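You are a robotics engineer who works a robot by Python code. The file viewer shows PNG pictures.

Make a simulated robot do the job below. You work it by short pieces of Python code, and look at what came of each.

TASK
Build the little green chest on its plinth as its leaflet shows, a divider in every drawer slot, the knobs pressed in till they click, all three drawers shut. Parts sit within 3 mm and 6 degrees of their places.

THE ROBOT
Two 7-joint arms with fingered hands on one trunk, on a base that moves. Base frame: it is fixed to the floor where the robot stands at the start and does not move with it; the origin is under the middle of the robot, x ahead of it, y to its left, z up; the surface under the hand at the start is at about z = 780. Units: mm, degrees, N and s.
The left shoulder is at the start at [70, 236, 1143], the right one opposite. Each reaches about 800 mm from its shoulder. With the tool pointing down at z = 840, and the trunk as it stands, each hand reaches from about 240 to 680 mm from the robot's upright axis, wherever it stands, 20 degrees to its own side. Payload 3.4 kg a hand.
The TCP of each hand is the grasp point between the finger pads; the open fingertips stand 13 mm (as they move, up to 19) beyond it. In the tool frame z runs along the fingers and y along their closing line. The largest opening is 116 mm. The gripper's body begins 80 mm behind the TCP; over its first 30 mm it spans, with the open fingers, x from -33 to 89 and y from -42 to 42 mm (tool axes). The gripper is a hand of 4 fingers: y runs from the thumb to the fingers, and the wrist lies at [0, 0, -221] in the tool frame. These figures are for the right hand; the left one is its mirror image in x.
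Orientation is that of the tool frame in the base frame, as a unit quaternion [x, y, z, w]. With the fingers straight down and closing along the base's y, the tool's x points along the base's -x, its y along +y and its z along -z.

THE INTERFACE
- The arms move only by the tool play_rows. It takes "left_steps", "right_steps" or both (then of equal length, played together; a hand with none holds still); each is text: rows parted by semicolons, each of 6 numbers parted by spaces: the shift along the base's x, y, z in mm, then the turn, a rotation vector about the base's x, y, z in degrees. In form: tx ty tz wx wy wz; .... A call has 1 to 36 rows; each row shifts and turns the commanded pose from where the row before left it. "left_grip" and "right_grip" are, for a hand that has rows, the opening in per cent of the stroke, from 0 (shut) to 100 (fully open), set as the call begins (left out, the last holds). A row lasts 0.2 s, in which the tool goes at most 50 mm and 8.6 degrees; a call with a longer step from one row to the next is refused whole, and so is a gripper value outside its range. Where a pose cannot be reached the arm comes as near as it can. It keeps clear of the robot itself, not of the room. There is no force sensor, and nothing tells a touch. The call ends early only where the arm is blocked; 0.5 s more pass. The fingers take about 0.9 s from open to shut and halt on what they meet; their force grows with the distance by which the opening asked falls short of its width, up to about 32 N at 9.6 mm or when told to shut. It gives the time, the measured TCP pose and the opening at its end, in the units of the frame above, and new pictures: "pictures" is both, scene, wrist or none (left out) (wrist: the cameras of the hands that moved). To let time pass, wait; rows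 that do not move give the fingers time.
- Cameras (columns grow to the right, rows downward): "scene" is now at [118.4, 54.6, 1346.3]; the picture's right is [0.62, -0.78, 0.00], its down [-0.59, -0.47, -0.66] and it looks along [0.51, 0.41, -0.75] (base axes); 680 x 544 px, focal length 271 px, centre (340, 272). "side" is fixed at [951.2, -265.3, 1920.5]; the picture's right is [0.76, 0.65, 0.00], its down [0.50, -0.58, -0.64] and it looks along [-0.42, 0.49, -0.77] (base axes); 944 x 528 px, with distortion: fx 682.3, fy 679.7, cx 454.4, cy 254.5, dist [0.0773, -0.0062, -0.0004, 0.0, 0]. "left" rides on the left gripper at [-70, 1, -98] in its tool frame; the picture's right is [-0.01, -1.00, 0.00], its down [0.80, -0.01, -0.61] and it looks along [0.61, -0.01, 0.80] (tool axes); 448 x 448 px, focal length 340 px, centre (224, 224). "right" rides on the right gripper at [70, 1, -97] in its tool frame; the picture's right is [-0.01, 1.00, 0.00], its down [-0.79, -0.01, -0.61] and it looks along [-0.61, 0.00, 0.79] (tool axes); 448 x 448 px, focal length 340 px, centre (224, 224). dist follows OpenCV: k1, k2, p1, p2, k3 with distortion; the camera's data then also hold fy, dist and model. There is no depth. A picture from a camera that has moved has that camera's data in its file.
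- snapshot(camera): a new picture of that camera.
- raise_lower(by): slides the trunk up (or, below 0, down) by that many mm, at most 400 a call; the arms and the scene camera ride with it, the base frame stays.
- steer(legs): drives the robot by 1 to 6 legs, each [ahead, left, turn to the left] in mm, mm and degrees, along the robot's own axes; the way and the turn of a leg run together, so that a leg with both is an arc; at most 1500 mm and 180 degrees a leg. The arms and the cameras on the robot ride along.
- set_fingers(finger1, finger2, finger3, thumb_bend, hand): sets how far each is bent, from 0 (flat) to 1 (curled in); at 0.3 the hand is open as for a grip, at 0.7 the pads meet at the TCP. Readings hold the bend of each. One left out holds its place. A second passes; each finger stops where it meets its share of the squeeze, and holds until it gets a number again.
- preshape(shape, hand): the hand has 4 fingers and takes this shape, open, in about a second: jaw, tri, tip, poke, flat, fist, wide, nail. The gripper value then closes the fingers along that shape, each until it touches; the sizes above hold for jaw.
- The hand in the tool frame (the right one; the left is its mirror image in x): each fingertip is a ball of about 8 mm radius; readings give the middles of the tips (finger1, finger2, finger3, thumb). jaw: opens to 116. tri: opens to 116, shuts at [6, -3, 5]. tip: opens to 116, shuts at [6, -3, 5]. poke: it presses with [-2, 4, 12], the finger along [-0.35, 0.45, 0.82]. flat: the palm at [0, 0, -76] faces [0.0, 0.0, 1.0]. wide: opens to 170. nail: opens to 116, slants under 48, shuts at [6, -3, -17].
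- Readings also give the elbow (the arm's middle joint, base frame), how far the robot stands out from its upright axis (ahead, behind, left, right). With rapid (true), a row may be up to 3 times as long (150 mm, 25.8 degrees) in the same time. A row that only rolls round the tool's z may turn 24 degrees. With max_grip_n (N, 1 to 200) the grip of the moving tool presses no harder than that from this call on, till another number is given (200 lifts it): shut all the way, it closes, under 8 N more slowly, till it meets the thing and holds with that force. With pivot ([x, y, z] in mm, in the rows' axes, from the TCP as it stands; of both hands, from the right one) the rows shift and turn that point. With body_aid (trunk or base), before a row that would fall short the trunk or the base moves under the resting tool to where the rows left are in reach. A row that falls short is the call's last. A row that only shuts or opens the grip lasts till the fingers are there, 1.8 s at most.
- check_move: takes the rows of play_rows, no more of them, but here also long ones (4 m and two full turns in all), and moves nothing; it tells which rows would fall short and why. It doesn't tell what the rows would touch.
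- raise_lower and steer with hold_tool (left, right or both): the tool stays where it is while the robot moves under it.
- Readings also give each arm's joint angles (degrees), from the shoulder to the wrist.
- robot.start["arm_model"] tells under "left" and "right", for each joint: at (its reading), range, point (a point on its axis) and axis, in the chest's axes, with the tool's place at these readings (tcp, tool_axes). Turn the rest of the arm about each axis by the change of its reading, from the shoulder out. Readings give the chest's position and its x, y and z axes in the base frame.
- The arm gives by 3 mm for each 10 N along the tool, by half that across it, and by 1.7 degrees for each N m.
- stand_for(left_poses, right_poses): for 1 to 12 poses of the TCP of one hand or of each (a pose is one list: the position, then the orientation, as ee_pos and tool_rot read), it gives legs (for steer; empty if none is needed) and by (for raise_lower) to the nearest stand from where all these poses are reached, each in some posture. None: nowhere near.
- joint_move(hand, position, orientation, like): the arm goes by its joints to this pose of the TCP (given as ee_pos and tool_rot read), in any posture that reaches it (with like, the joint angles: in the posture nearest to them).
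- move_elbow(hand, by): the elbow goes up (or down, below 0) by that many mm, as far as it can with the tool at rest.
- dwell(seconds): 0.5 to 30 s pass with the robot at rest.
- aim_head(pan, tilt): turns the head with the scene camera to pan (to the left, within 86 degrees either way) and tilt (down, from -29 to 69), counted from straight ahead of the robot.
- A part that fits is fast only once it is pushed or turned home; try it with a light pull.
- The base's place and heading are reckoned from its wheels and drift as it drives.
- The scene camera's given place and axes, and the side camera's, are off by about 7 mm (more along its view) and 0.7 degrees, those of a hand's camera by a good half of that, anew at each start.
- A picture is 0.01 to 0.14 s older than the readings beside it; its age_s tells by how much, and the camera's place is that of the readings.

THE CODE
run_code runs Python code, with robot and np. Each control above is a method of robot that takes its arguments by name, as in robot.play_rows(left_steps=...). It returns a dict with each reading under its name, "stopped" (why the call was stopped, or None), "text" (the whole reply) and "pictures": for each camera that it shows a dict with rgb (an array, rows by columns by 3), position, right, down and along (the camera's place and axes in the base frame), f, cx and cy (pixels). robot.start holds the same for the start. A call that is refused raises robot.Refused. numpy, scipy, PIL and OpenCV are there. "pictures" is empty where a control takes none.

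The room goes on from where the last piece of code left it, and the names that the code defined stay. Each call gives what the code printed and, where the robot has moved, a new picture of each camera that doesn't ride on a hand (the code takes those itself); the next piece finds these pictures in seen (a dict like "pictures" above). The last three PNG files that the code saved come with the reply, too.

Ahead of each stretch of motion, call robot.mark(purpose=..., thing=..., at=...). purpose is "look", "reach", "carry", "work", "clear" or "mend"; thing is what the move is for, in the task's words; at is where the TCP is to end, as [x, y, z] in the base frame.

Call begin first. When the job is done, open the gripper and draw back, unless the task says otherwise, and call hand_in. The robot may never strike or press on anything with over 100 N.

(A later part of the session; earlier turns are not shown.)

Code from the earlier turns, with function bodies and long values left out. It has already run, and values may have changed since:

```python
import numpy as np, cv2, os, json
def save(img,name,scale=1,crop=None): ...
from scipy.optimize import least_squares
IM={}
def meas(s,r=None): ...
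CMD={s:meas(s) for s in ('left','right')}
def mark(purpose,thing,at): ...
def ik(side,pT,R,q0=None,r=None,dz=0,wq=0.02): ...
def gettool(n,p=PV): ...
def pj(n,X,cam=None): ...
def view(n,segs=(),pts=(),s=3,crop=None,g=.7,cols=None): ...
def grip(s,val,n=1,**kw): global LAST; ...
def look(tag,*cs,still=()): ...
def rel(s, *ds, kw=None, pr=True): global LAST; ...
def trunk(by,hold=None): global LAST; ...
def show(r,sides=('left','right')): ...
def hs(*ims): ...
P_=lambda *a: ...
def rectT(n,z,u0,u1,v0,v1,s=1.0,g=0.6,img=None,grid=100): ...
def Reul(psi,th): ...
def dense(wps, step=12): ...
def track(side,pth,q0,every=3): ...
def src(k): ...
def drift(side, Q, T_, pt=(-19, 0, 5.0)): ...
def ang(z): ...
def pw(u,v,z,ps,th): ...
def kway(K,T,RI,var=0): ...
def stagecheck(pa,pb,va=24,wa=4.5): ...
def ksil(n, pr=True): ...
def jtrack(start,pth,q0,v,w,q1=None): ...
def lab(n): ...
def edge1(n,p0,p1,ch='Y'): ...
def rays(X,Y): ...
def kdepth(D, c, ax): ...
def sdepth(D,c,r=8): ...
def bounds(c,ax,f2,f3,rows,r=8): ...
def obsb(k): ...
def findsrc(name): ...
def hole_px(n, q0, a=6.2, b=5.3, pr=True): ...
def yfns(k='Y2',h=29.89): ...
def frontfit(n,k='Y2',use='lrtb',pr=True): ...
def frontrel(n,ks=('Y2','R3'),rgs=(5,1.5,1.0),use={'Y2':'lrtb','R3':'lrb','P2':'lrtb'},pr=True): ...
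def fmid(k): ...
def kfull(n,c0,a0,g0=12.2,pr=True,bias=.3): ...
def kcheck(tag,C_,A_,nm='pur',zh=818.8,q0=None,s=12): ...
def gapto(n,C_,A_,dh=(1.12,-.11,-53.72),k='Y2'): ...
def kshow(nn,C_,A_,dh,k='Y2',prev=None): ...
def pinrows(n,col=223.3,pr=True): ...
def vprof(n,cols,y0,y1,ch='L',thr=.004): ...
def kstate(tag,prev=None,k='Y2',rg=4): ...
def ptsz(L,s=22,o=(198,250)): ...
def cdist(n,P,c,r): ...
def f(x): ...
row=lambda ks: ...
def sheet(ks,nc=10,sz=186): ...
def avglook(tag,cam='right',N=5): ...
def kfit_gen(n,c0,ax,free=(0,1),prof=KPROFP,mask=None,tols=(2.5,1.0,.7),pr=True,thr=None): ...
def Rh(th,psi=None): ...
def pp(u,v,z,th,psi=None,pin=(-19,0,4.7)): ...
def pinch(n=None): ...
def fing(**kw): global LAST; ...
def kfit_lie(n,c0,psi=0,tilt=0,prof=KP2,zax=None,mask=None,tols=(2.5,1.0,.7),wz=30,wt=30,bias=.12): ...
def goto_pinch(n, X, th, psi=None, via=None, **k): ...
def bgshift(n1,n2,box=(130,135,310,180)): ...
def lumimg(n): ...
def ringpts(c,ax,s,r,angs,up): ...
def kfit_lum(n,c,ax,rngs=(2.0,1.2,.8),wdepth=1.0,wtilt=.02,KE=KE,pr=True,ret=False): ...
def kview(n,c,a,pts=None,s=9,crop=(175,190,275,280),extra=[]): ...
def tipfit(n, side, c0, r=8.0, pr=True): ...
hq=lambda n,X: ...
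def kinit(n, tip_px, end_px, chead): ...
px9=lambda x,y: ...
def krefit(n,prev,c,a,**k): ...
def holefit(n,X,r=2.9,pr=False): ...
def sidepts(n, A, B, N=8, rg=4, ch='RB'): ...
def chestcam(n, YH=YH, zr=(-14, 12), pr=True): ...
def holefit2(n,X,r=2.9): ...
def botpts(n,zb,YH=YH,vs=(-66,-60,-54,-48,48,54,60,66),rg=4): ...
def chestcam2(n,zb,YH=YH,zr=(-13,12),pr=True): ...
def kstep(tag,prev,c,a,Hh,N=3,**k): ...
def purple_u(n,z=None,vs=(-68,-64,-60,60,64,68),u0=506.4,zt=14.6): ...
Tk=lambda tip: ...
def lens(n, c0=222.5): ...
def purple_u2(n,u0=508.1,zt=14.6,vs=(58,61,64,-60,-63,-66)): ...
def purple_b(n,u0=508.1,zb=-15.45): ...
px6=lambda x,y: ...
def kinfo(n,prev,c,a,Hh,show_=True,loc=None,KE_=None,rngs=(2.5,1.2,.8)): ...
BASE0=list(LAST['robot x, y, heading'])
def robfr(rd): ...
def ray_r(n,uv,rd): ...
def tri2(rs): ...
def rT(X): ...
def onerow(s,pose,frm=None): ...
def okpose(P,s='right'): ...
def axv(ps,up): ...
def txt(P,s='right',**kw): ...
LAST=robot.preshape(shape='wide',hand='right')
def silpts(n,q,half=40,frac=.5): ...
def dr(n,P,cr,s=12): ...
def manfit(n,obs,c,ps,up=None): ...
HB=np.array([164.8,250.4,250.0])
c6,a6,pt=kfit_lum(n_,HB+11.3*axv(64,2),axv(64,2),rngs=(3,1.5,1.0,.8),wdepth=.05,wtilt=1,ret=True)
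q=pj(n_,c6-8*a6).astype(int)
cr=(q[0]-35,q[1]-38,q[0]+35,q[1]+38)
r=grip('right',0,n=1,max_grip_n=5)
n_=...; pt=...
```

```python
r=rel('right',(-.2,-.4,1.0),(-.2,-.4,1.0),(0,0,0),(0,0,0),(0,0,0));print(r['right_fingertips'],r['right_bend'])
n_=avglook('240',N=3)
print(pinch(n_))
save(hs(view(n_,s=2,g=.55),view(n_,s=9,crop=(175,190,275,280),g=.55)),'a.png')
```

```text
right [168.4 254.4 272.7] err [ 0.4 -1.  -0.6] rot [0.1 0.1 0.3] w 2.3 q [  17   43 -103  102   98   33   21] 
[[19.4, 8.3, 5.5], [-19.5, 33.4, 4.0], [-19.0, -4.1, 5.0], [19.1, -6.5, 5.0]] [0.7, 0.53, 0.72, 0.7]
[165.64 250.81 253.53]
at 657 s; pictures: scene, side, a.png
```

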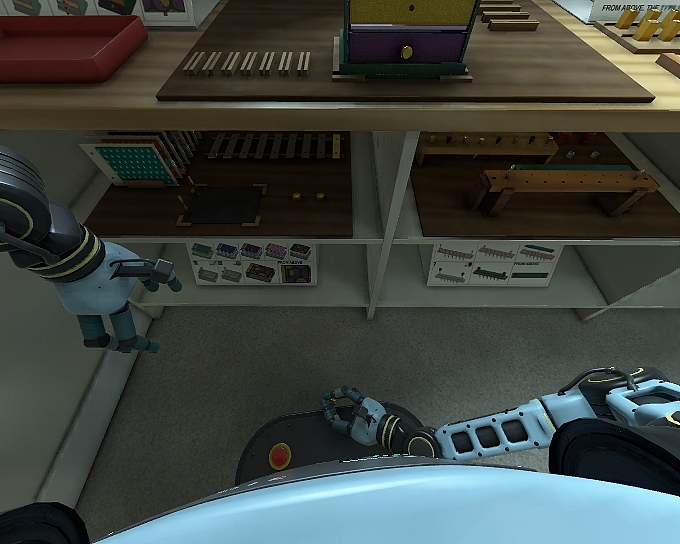

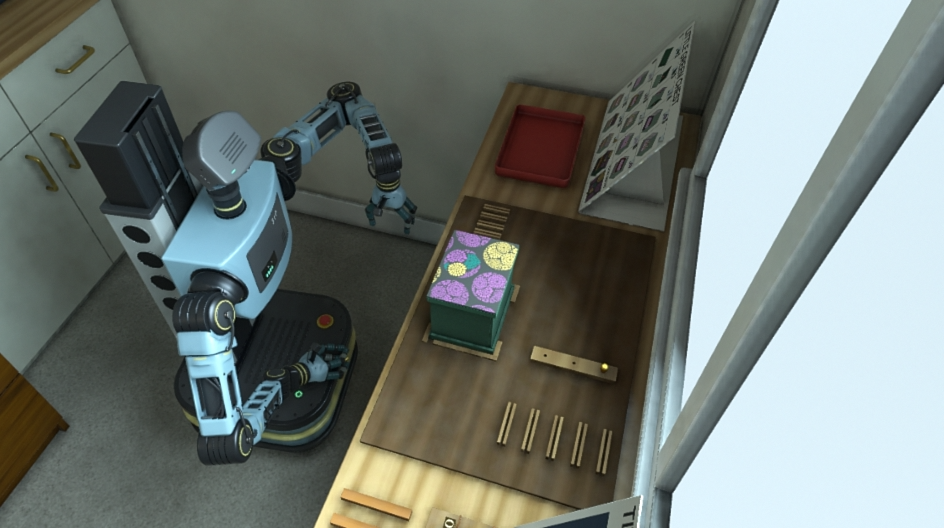

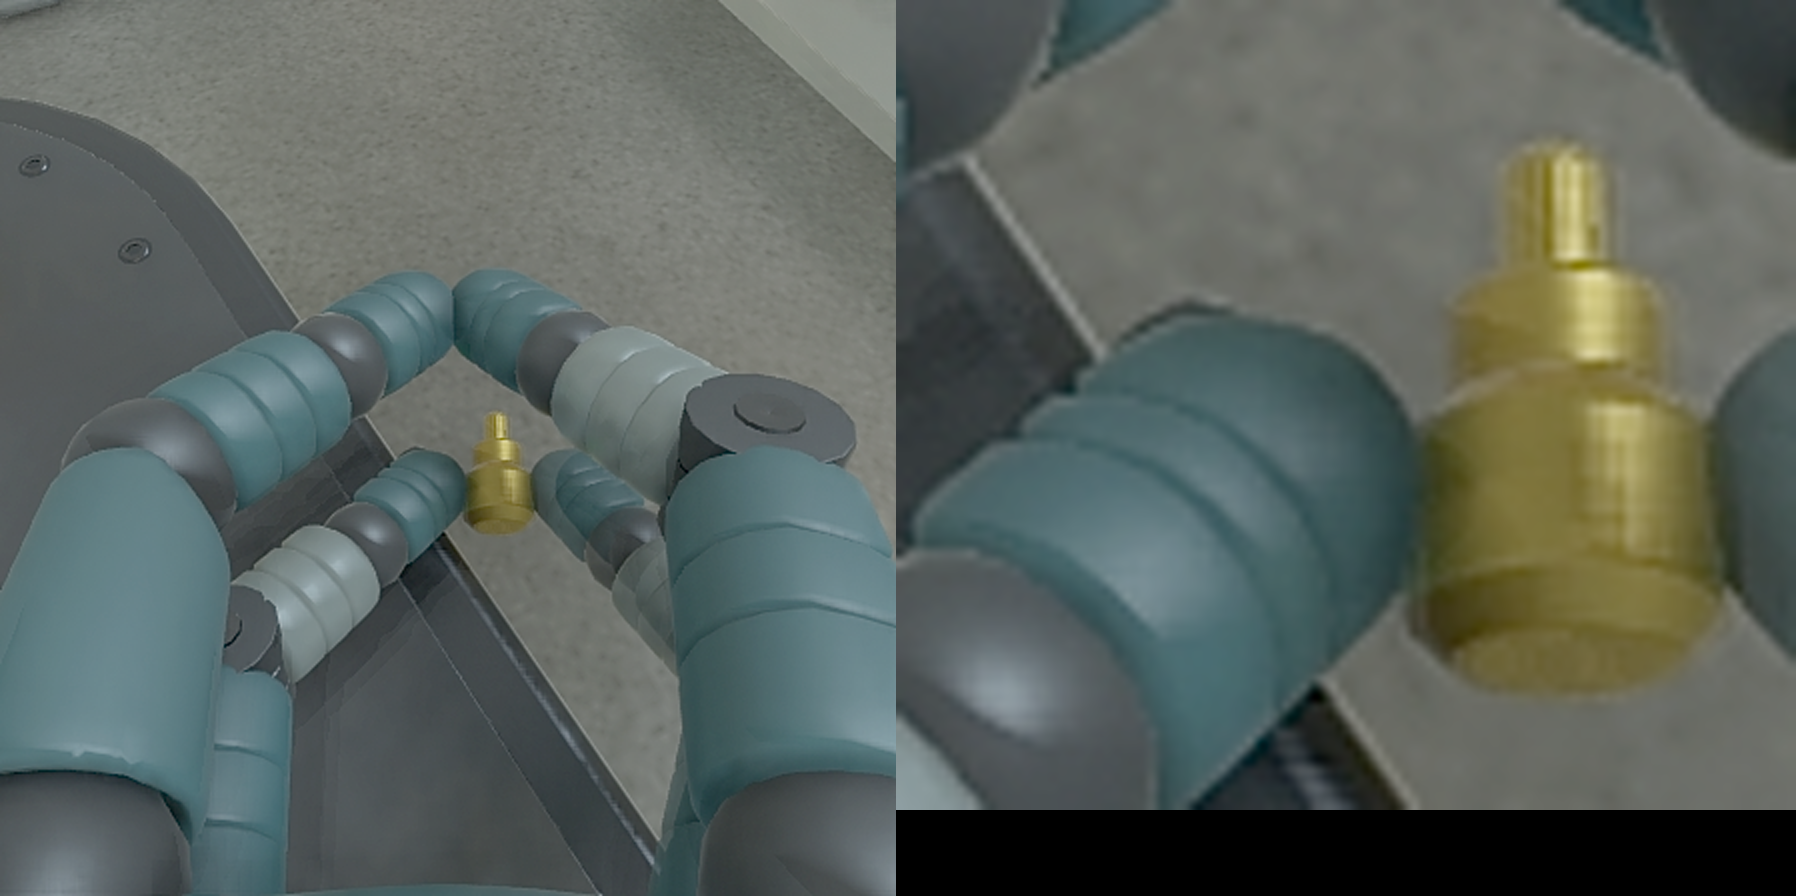

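```python
print(robot.check_move(right_steps='0 0 0 0 0 0')['text'])
n_=avglook('241',N=3)
p,R=gettool(n_);c8,a8,pt=kfit_lum(n_,c6+R[:,1]*9.5,a6,rngs=(4,2,1.0,.8),wdepth=.2,wtilt=.5,ret=True)
save(np.vstack([hs(view(n_,s=2,g=.55),view(n_,s=9,crop=(195,190,295,280),g=.55)),kview(n_,c8,a8,pt,crop=(195,190,295,280))[:,:1796]]),'a.png')
```

```text
every row is in reach
right fingertips at the last pose, as now bent (base frame): [[61.0, 314.0, 287.0], [76.0, 296.0, 253.0], [49.0, 297.0, 253.0], [47.0, 314.0, 287.0]]
241right n 34 / 44 rms px 0.35 | tool: head(s=14) [-23.18   9.69   3.88] axis x,y deg [25.8  2.5] | world yaw 61.7 up 0.8 tip [183.65 263.5  250.41]
at 657 s; pictures: scene, side, a.png
```

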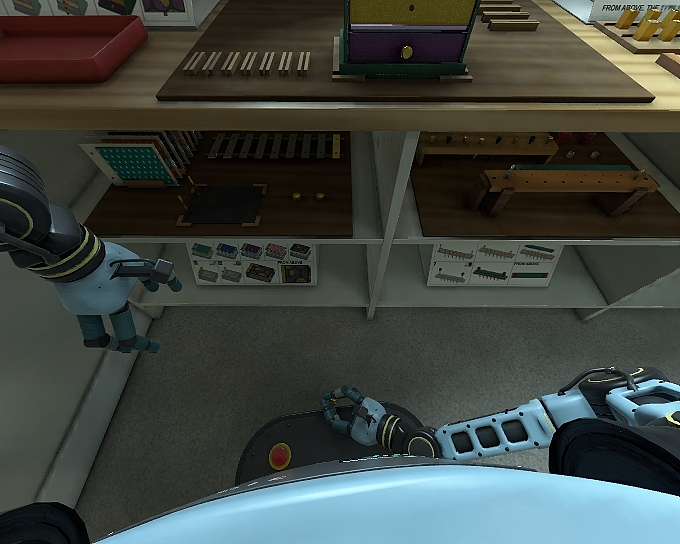

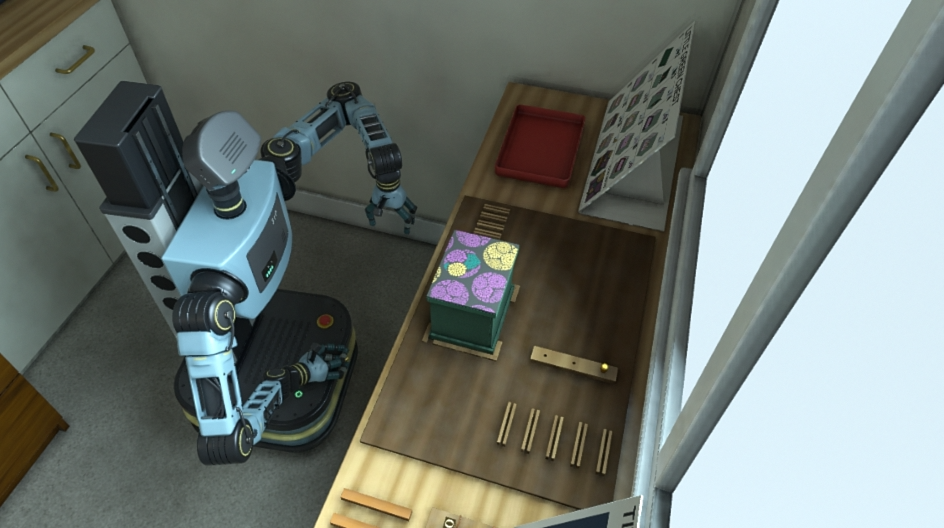

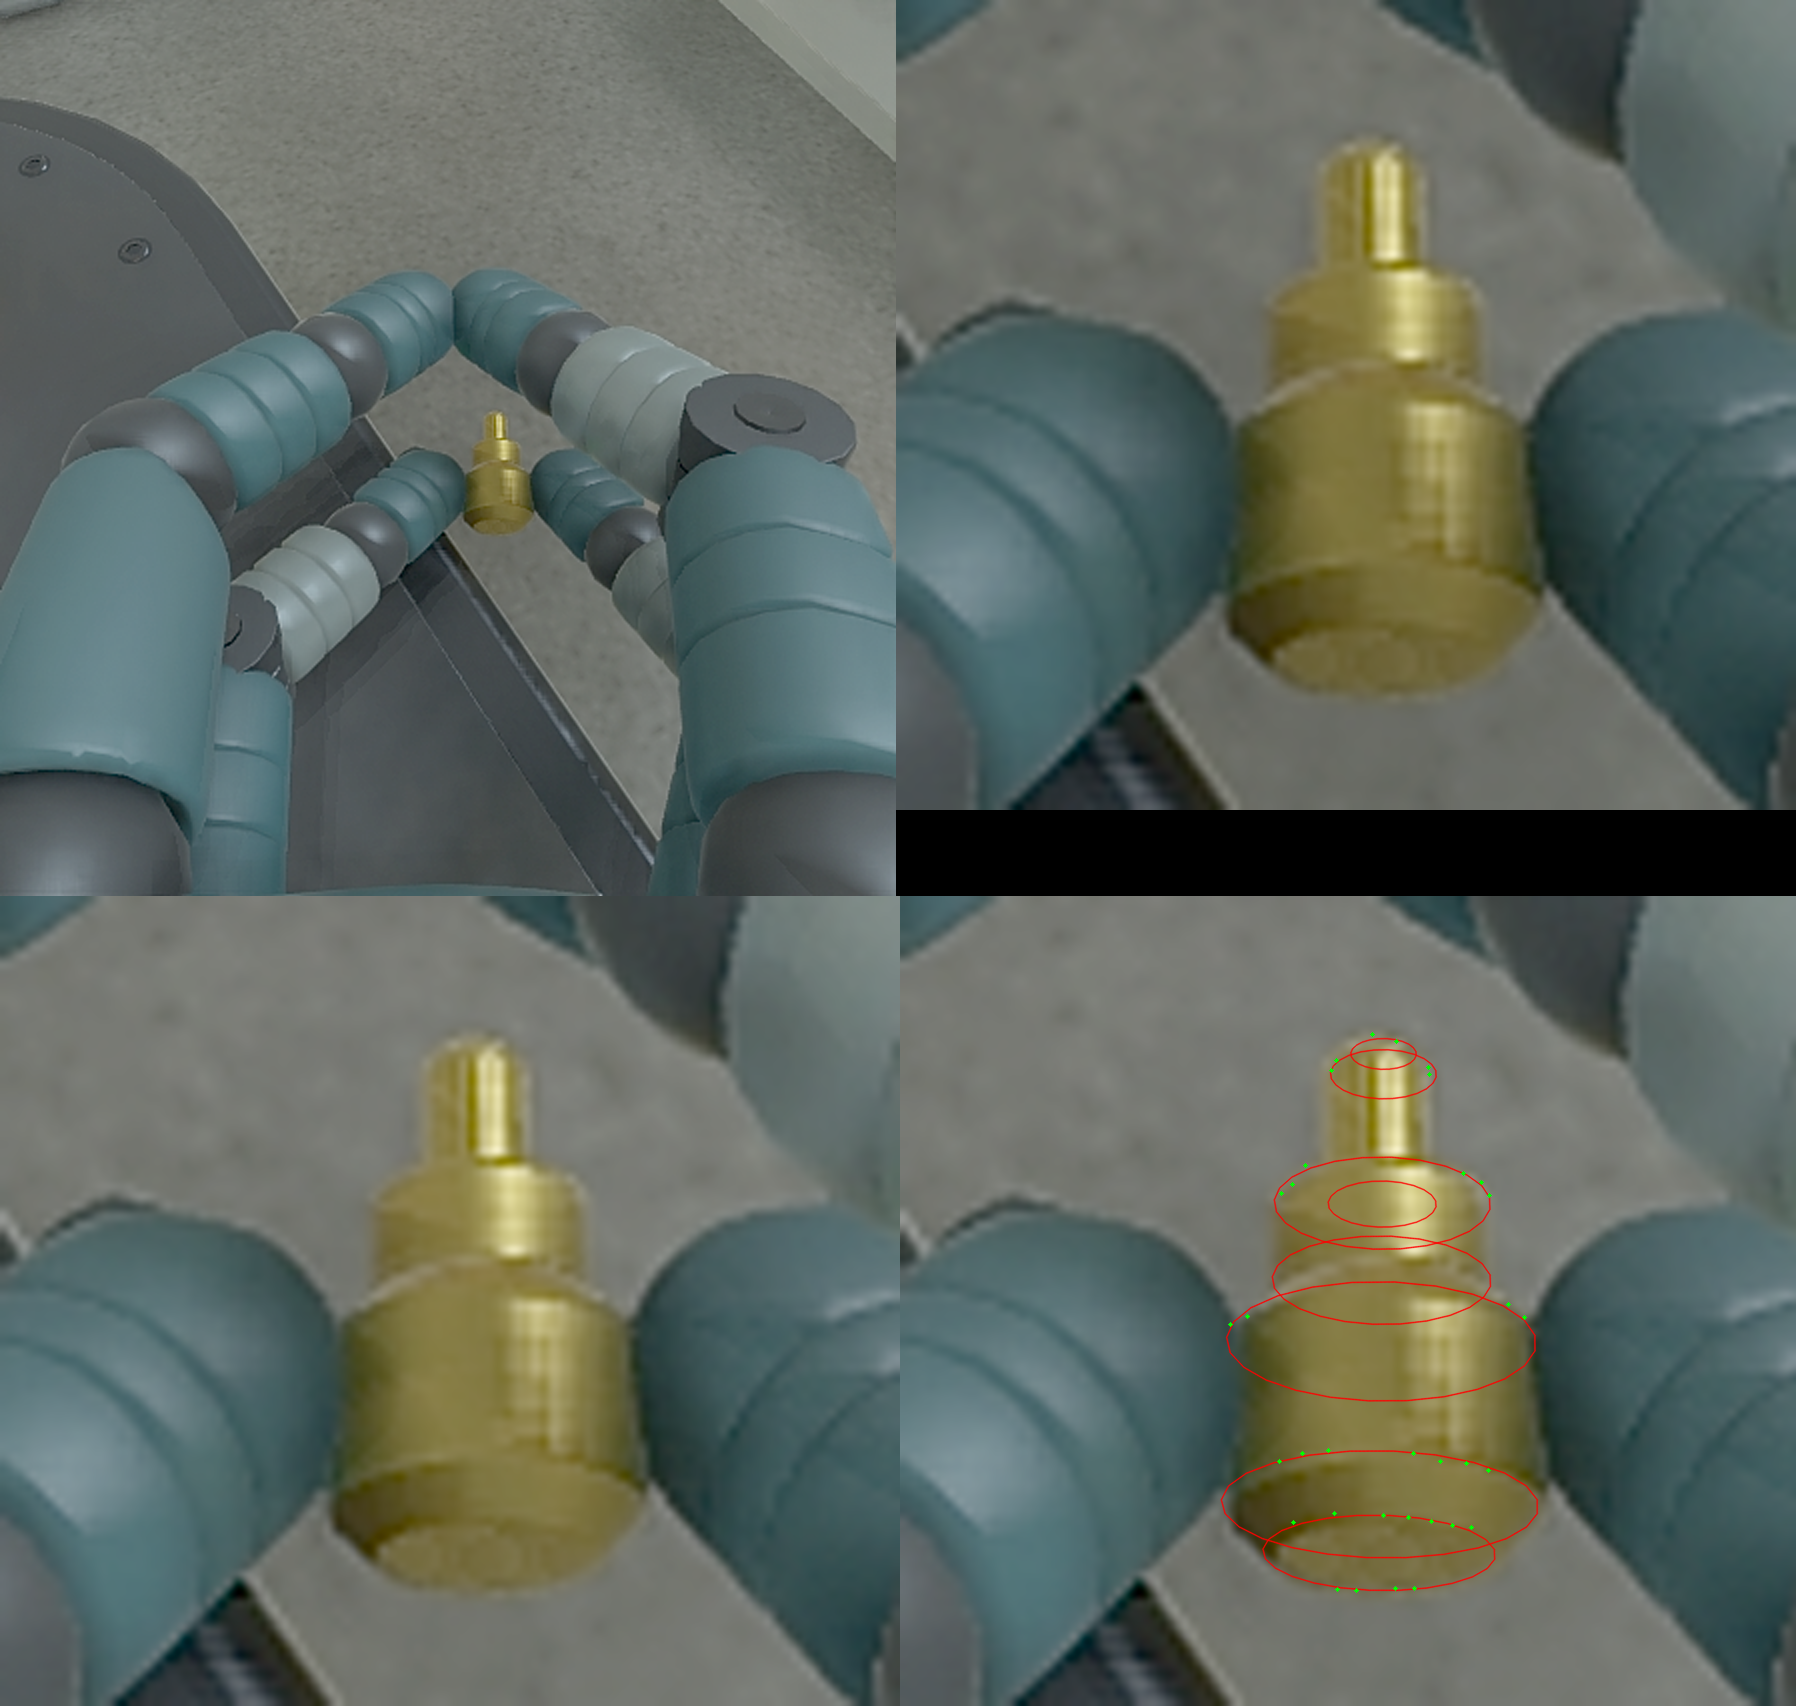

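```python
mark('mend','lift the fallen knob off the base',CMD['right'][0]+[0,0,8])
r=rel('right',(0,0,1),(0,0,1.5),(0,0,2),(0,0,2),(0,0,1.5));print(r['right_fingertips'],r['right_bend'],r['time'])
look('242','right');n_='242right'
save(hs(view(n_,s=2,g=.55),view(n_,s=9,crop=(185,190,285,280),g=.55)),'a.png')
```

```text
right [169.3 254.4 279.7] err [ 1.4 -1.  -1.6] rot [0.1 0.2 0.3] w 0.0 q [  17   44 -103  104   99   33   19] 
[[18.6, 6.5, 4.6], [-18.7, 22.5, 4.1], [-19.4, -3.0, 4.8], [19.3, -5.4, 5.5]] [0.7, 0.6, 0.72, 0.7] 657.9
at 658 s; pictures: scene, side, a.png
```

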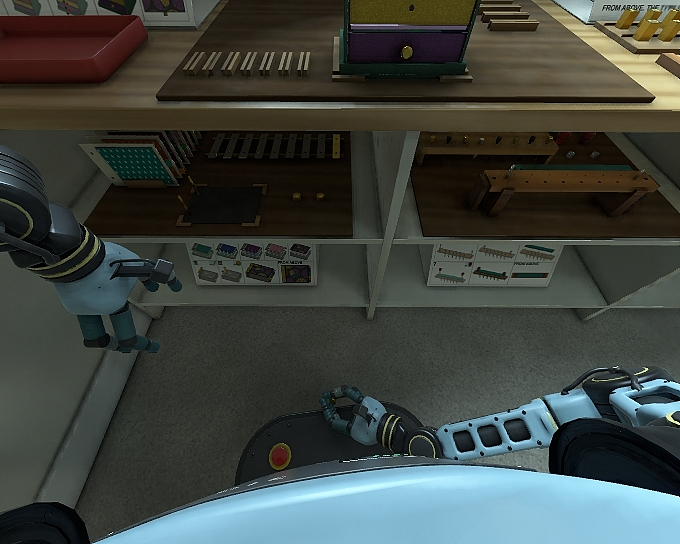

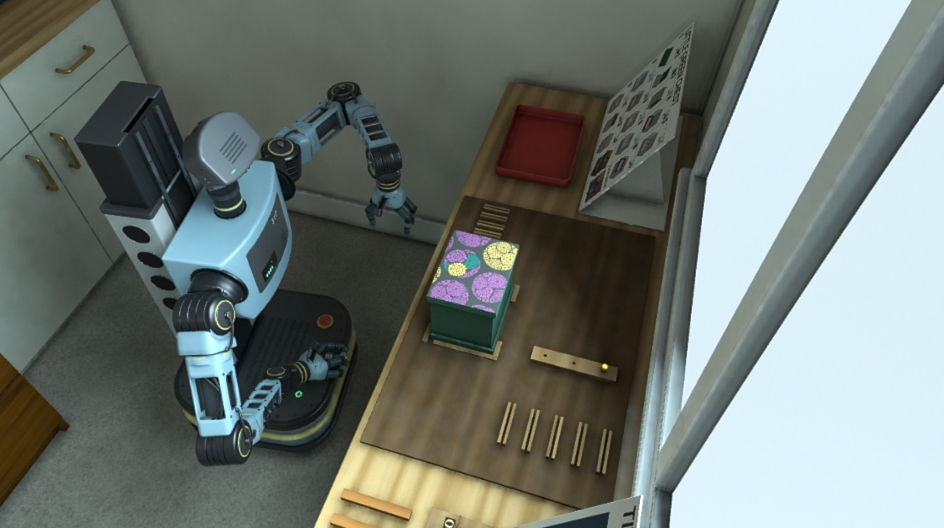

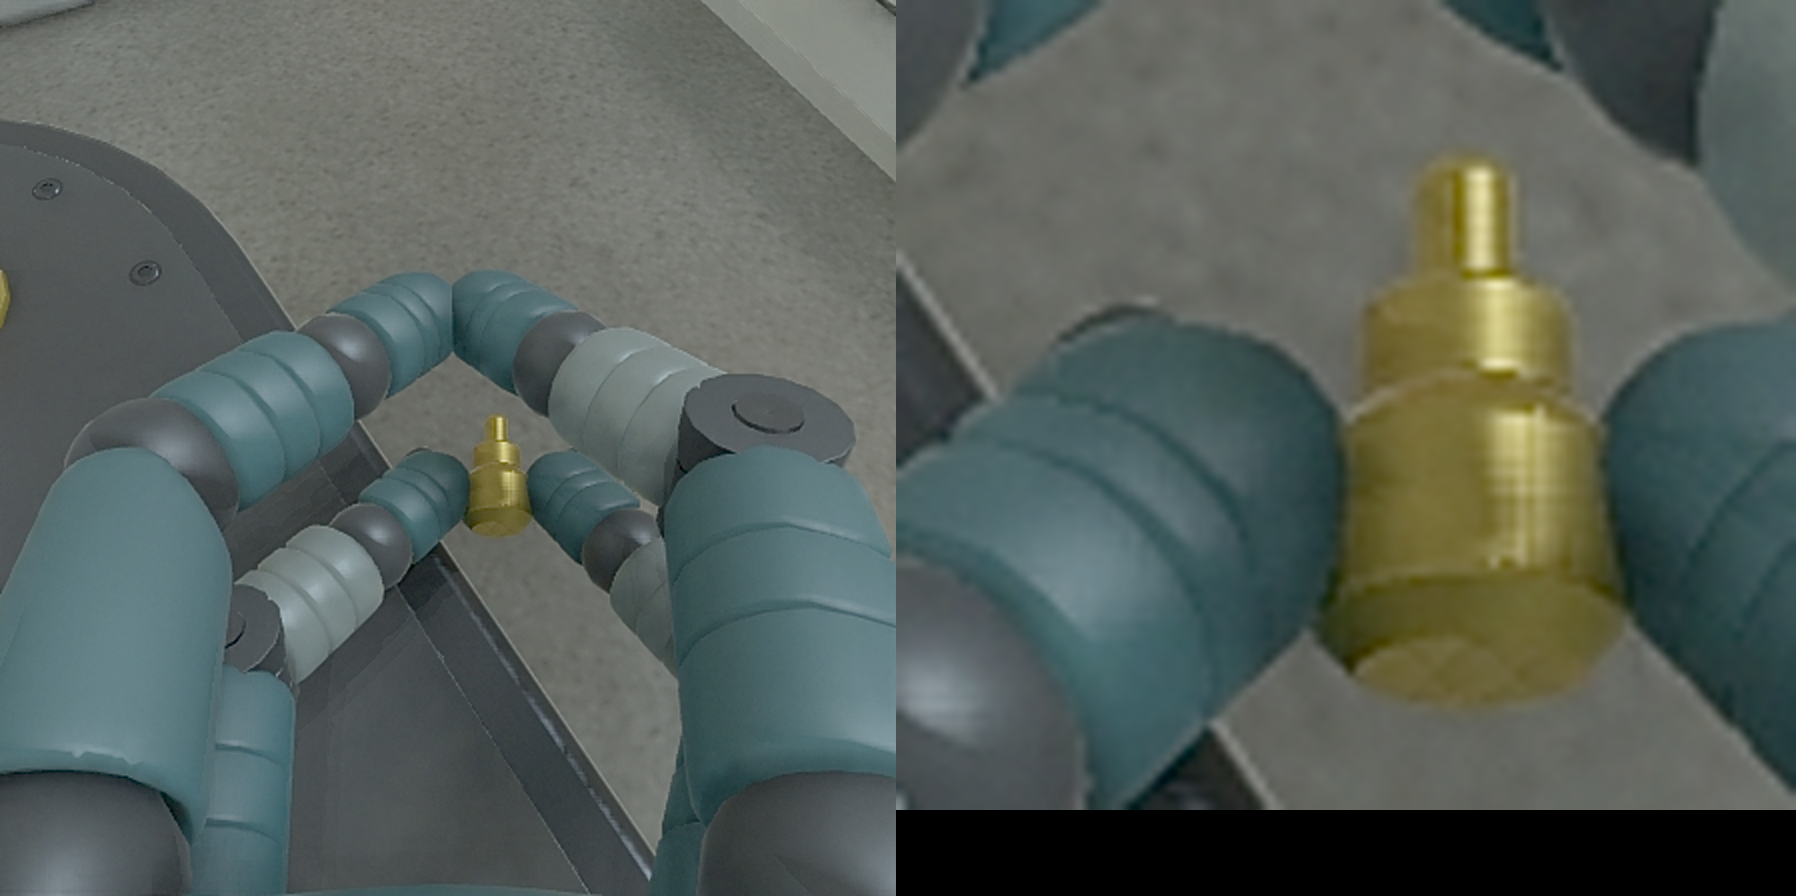

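```python
n_=avglook('242',N=5)
def manfit_tool(n,obs,c,a):
    p,R=gettool(n);upv=R[:,0];A0=R.T@a
    def un(x): a_=np.array([np.sin(np.radians(x[3])),np.sin(np.radians(x[4])),0]);a_[2]=np.sqrt(1-a_@a_);return p+R@x[:3],R@a_
    def f(x):
        c_,a_=un(x);r_=[]
        for (s,r,an),q in obs:
            d=pj(n,ringpts(c_,a_,s,r,np.array([float(an)]),upv))[0]-np.array([np.nan if v is None else v for v in q]);r_+=[v for v in d if v==v]
        return np.array(r_)
    s_=least_squares(f,np.r_[R.T@(c-p),np.degrees(np.arcsin(A0[:2]))]);c_,a_=un(s_.x);print('res',s_.fun.round(1));return c_,a_
def koff(n,c,a):
    p,R=gettool(n);C,A_=R.T@(c-p),R.T@a;d=np.array([-19,C[1],4.6])-C;s=-(d@A_);e=np.array([A_[2],0,-A_[0]]);print('   pinch at s=%.1f, knob axis below pinch by %.2f, y %.1f, angle to hand %.1f / %.1f'%(s,d@e,C[1],*np.degrees(np.arcsin(A_[:2]))))
c9,a9,pt=krefit(n_,'241right',c8,a8,rngs=(2,1.2,.8),wdepth=.05,wtilt=.05);koff(n_,c9,a9)
c8b,a8b,pt8=kfit_lum('241right',c8,a8,rngs=(1.2,.8),wdepth=.05,wtilt=.05,ret=True);koff('241right',c8b,a8b)
save(kview(n_,c9,a9,pt,s=12,crop=(215,198,285,274)),'a.png')
```

```text
242right n 23 / 44 rms px 0.33 | tool: head(s=14) [-23.92   9.77   4.04] axis x,y deg [24.8  2.5] | world yaw 61.5 up -0.3 tip [185.11 263.72 256.26]
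   pinch at s=11.3, knob axis below pinch by 4.19, y 10.4, angle to hand 25.6 / 2.5
241right n 35 / 44 rms px 0.35 | tool: head(s=14) [-23.16   9.68   3.85] axis x,y deg [25.8  2.5] | world yaw 61.7 up 0.8 tip [183.64 263.49 250.44]
   pinch at s=11.4, knob axis below pinch by 3.37, y 10.3, angle to hand 26.8 / 2.5
at 658 s; pictures: a.png
```

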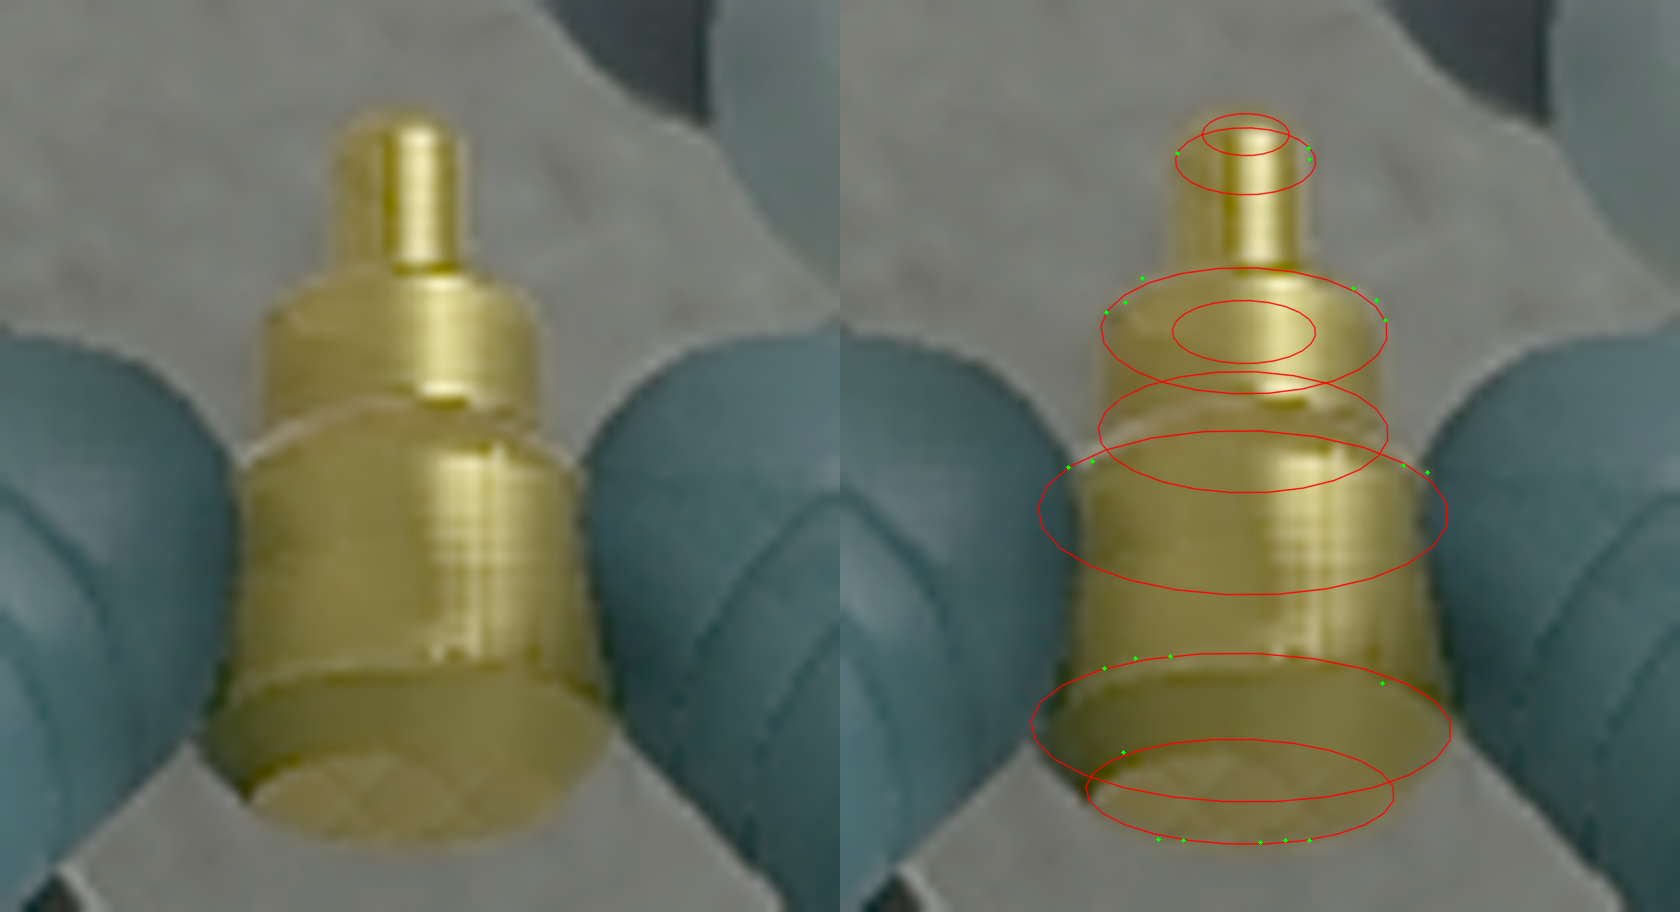

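```python
p0,R0=CMD['right'];cp=p0+R0.apply([-19,0,4.7])
for X in ((cp[0]+40,cp[1]-40,cp[2]+480),(380,70,825),(478,10,815)):
    P=pp(*X,26,64);q,e,el=ik('right',P[0],P[1],dz=400);print(q.round(),round(e,1),el.round())
mark('mend','carry the fallen knob up to the mat',p0+[0,0,400])
trunk(400);print(LAST['time'],LAST['right_fingertips'])
look('243','right');n_='243right'
save(hs(view('242right',s=9,crop=(200,190,300,280),g=.55),view(n_,s=9,crop=(200,190,300,280),g=.55)),'a.png')
```

```text
[  26.   61. -102.  125.  112.   28.   10.] 0.0 [ 135. -221. 1022.]
[  81.   84. -126.  117.   18.   17.  129.] 0.1 [ 128. -265. 1140.]
[  96.   67. -144.   90.   28.   36.  133.] 0.1 [ 198. -233. 1156.]
left [249.7 509.8 986.7] err [ 0.2  0.  -1. ] rot [-0.1  0.1 -0. ] w 78.8 q [  81   76  -72  136  -84   98 -127] 
right [168.8 255.4 680.3] err [ 0.8 -0.  -1. ] rot [0.1 0.2 0.1] w 0.0 q [  18   44 -103  104  100   33   19] 
663.3 [[18.6, 6.5, 4.6], [-18.7, 22.5, 4.1], [-19.4, -3.0, 4.8], [19.3, -5.4, 5.5]]
at 663 s; pictures: scene, side, a.png
```

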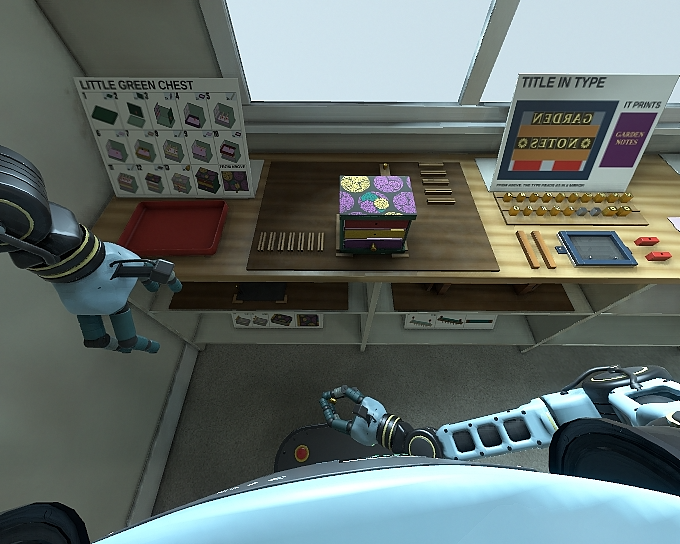

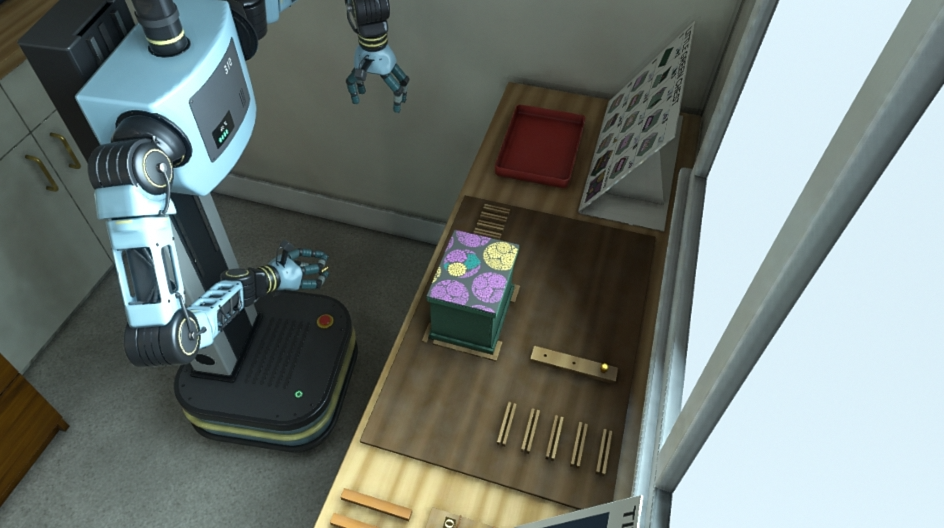

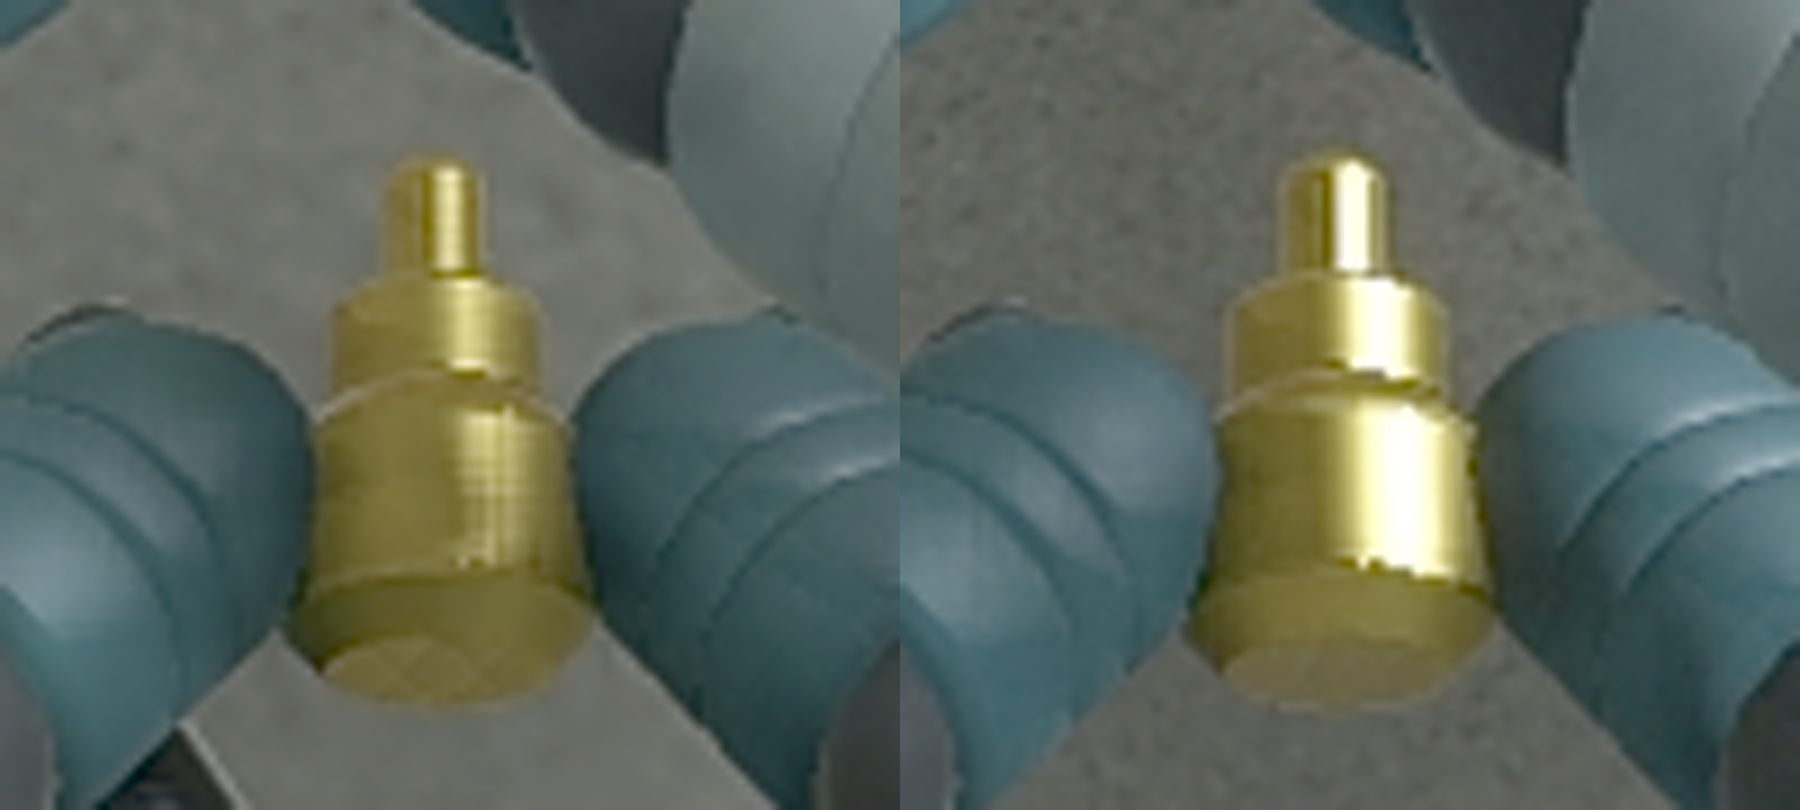

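```python
rd0=IM['234right']['rd']
for dz in (165,100,0):
    q=LAST['right_joint angles']
    for X,th,ps in (((434,178,825),26,64),((462,165,815),26,40),((472,150,808),26,15),((474,145,800),26,0),((474,145,796),6,0),((490,145,858),6,-1),((501,145,858),0,-1)):
        P=pp(*X,th,ps);q,e,el=ik('right',P[0],P[1],q0=q,r=rd0,dz=dz);print(dz,X,q.round(),round(e,1),el.round())
    print('left',ik('left',P_(567,144,941),CMD['left'][1],r=rd0,dz=dz))
print(LAST['robot x, y, heading'],BASE0)
```

```text
165 (434, 178, 825) [  18.   45. -103.  104.   99.   32.   20.] 0.0 [ 388. -236. 1127.]
165 (462, 165, 815) [  8.  37. -96. 100. 107.  53.  17.] 0.0 [ 353. -211. 1100.]
165 (472, 150, 808) [ -1.  26. -89.  92. 110.  72.  19.] 0.0 [ 313. -165. 1074.]
165 (474, 145, 800) [ -5.  16. -84.  83. 112.  82.  22.] 0.0 [ 294. -122. 1063.]
165 (474, 145, 796) [ -3.   4. -91.  53.  97.  94.  42.] 0.0 [ 291.  -62. 1058.]
165 (490, 145, 858) [ -2.  13. -90.  77.  97.  95.  27.] 0.0 [ 304. -108. 1060.]
165 (501, 145, 858) [ -0.  10. -91.  69.  94.  98.  31.] 0.0 [ 309.  -94. 1059.]
left (array([  62.65,    8.46,  -93.72,   93.31, -117.3 ,   84.2 , -100.21]), np.float64(0.015072024651908506), array([ 492.26,  436.66, 1205.79]))
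100 (434, 178, 825) [  22.   52. -105.  120.  114.   34.    4.] 0.0 [ 396. -261. 1087.]
100 (462, 165, 815) [ 12.  44. -99. 116. 115.  57.   6.] 0.0 [ 367. -234. 1053.]
100 (472, 150, 808) [  2.  31. -93. 108. 115.  79.   9.] 0.0 [ 328. -187. 1019.]
100 (474, 145, 800) [ -2.  21. -88. 100. 115.  90.  12.] 0.0 [ 306. -146. 1003.]
100 (474, 145, 796) [ -1.  14. -94.  78.  98.  98.  27.] 0.0 [ 306. -111.  995.]
100 (490, 145, 858) [  1.  19. -93.  96.  98.  99.  15.] 0.0 [ 318. -135. 1000.]
100 (501, 145, 858) [  2.  18. -94.  90.  95. 101.  18.] 0.0 [ 323. -126.  999.]
left (array([  69.77,    9.42,  -90.23,   99.48, -109.99,   89.64,  -97.18]), np.float64(0.014212165366486918), array([ 505.95,  442.81, 1173.65]))
0 (434, 178, 825) [  30.   59. -108.  141.  130.   39.  -13.] 4.5 [ 408. -284. 1023.]
0 (462, 165, 815) [  19.   49. -103.  138.  126.   66.   -9.] 0.0 [ 387. -253.  976.]
0 (472, 150, 808) [  8.  34. -97. 130. 120.  90.  -5.] 0.0 [ 351. -198.  927.]
0 (474, 145, 800) [  3.  24. -93. 121. 117. 102.  -2.] 0.0 [ 329. -156.  906.]
0 (474, 145, 796) [   5.   21. -100.  105.   99.  105.    9.] 0.0 [ 333. -142.  903.]
0 (490, 145, 858) [  7.  22. -99. 117.  99. 106.  -3.] 0.0 [ 345. -146.  905.]
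0 (501, 145, 858) [  9.  22. -99. 113.  95. 106.   0.] 0.0 [ 352. -145.  906.]
left (array([ 82.  ,   9.34, -84.17, 103.3 , -96.42,  96.  , -94.09]), np.float64(0.014112982239498584), array([ 520.49,  444.25, 1133.35]))
[-136.4, 183.9, 30.3] [137.8, 222.1, 30.5]
at 663 s; pictures: none, as the robot has not moved
```

```python
mark('mend','carry the fallen knob up to the mat',P_(432,180,838))
trunk(160)
LAST=robot.steer(legs=[[246,-102,0.2]]);print(LAST['time'],LAST['robot x, y, heading'],LAST['stopped'],LAST['text'].split('\n')[-1])
for s in CMD: CMD[s]=meas(s)
show(LAST)
n_=avglook('244',N=3);nsc=avglook('244',cam='scene',N=3)
save(hs(view('243right',s=9,crop=(200,190,300,280),g=.55),view(n_,s=9,crop=(200,190,300,280),g=.55)),'a.png')
save(view(n_,s=2,g=.55),'b.png')
```

```text
left [ 250.5  509.4 1146.1] err [ 1.  -0.3 -1.6] rot [-0.1  0.1 -0. ] w 78.8 q [  81   76  -72  136  -84   98 -127] 
right [167.8 254.8 839.3] err [-0.2 -0.6 -2. ] rot [0.1 0.1 0.3] w 0.0 q [  17   44 -103  104   99   33   19] 
668.6 [124.1, 225.0, 31.3] None head pan, tilt: [-6.9, 56.1]
left [ 500.6  444.4 1146.7] err [0. 0. 0.] rot [0. 0. 0.] w 78.8 q [  81   76  -72  136  -84   98 -127] 
right [422.7 188.5 840. ] err [0. 0. 0.] rot [0. 0. 0.] w 0.0 q [  17   44 -103  105   99   33   19]
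at 669 s; pictures: scene, side, a.png, b.png
```

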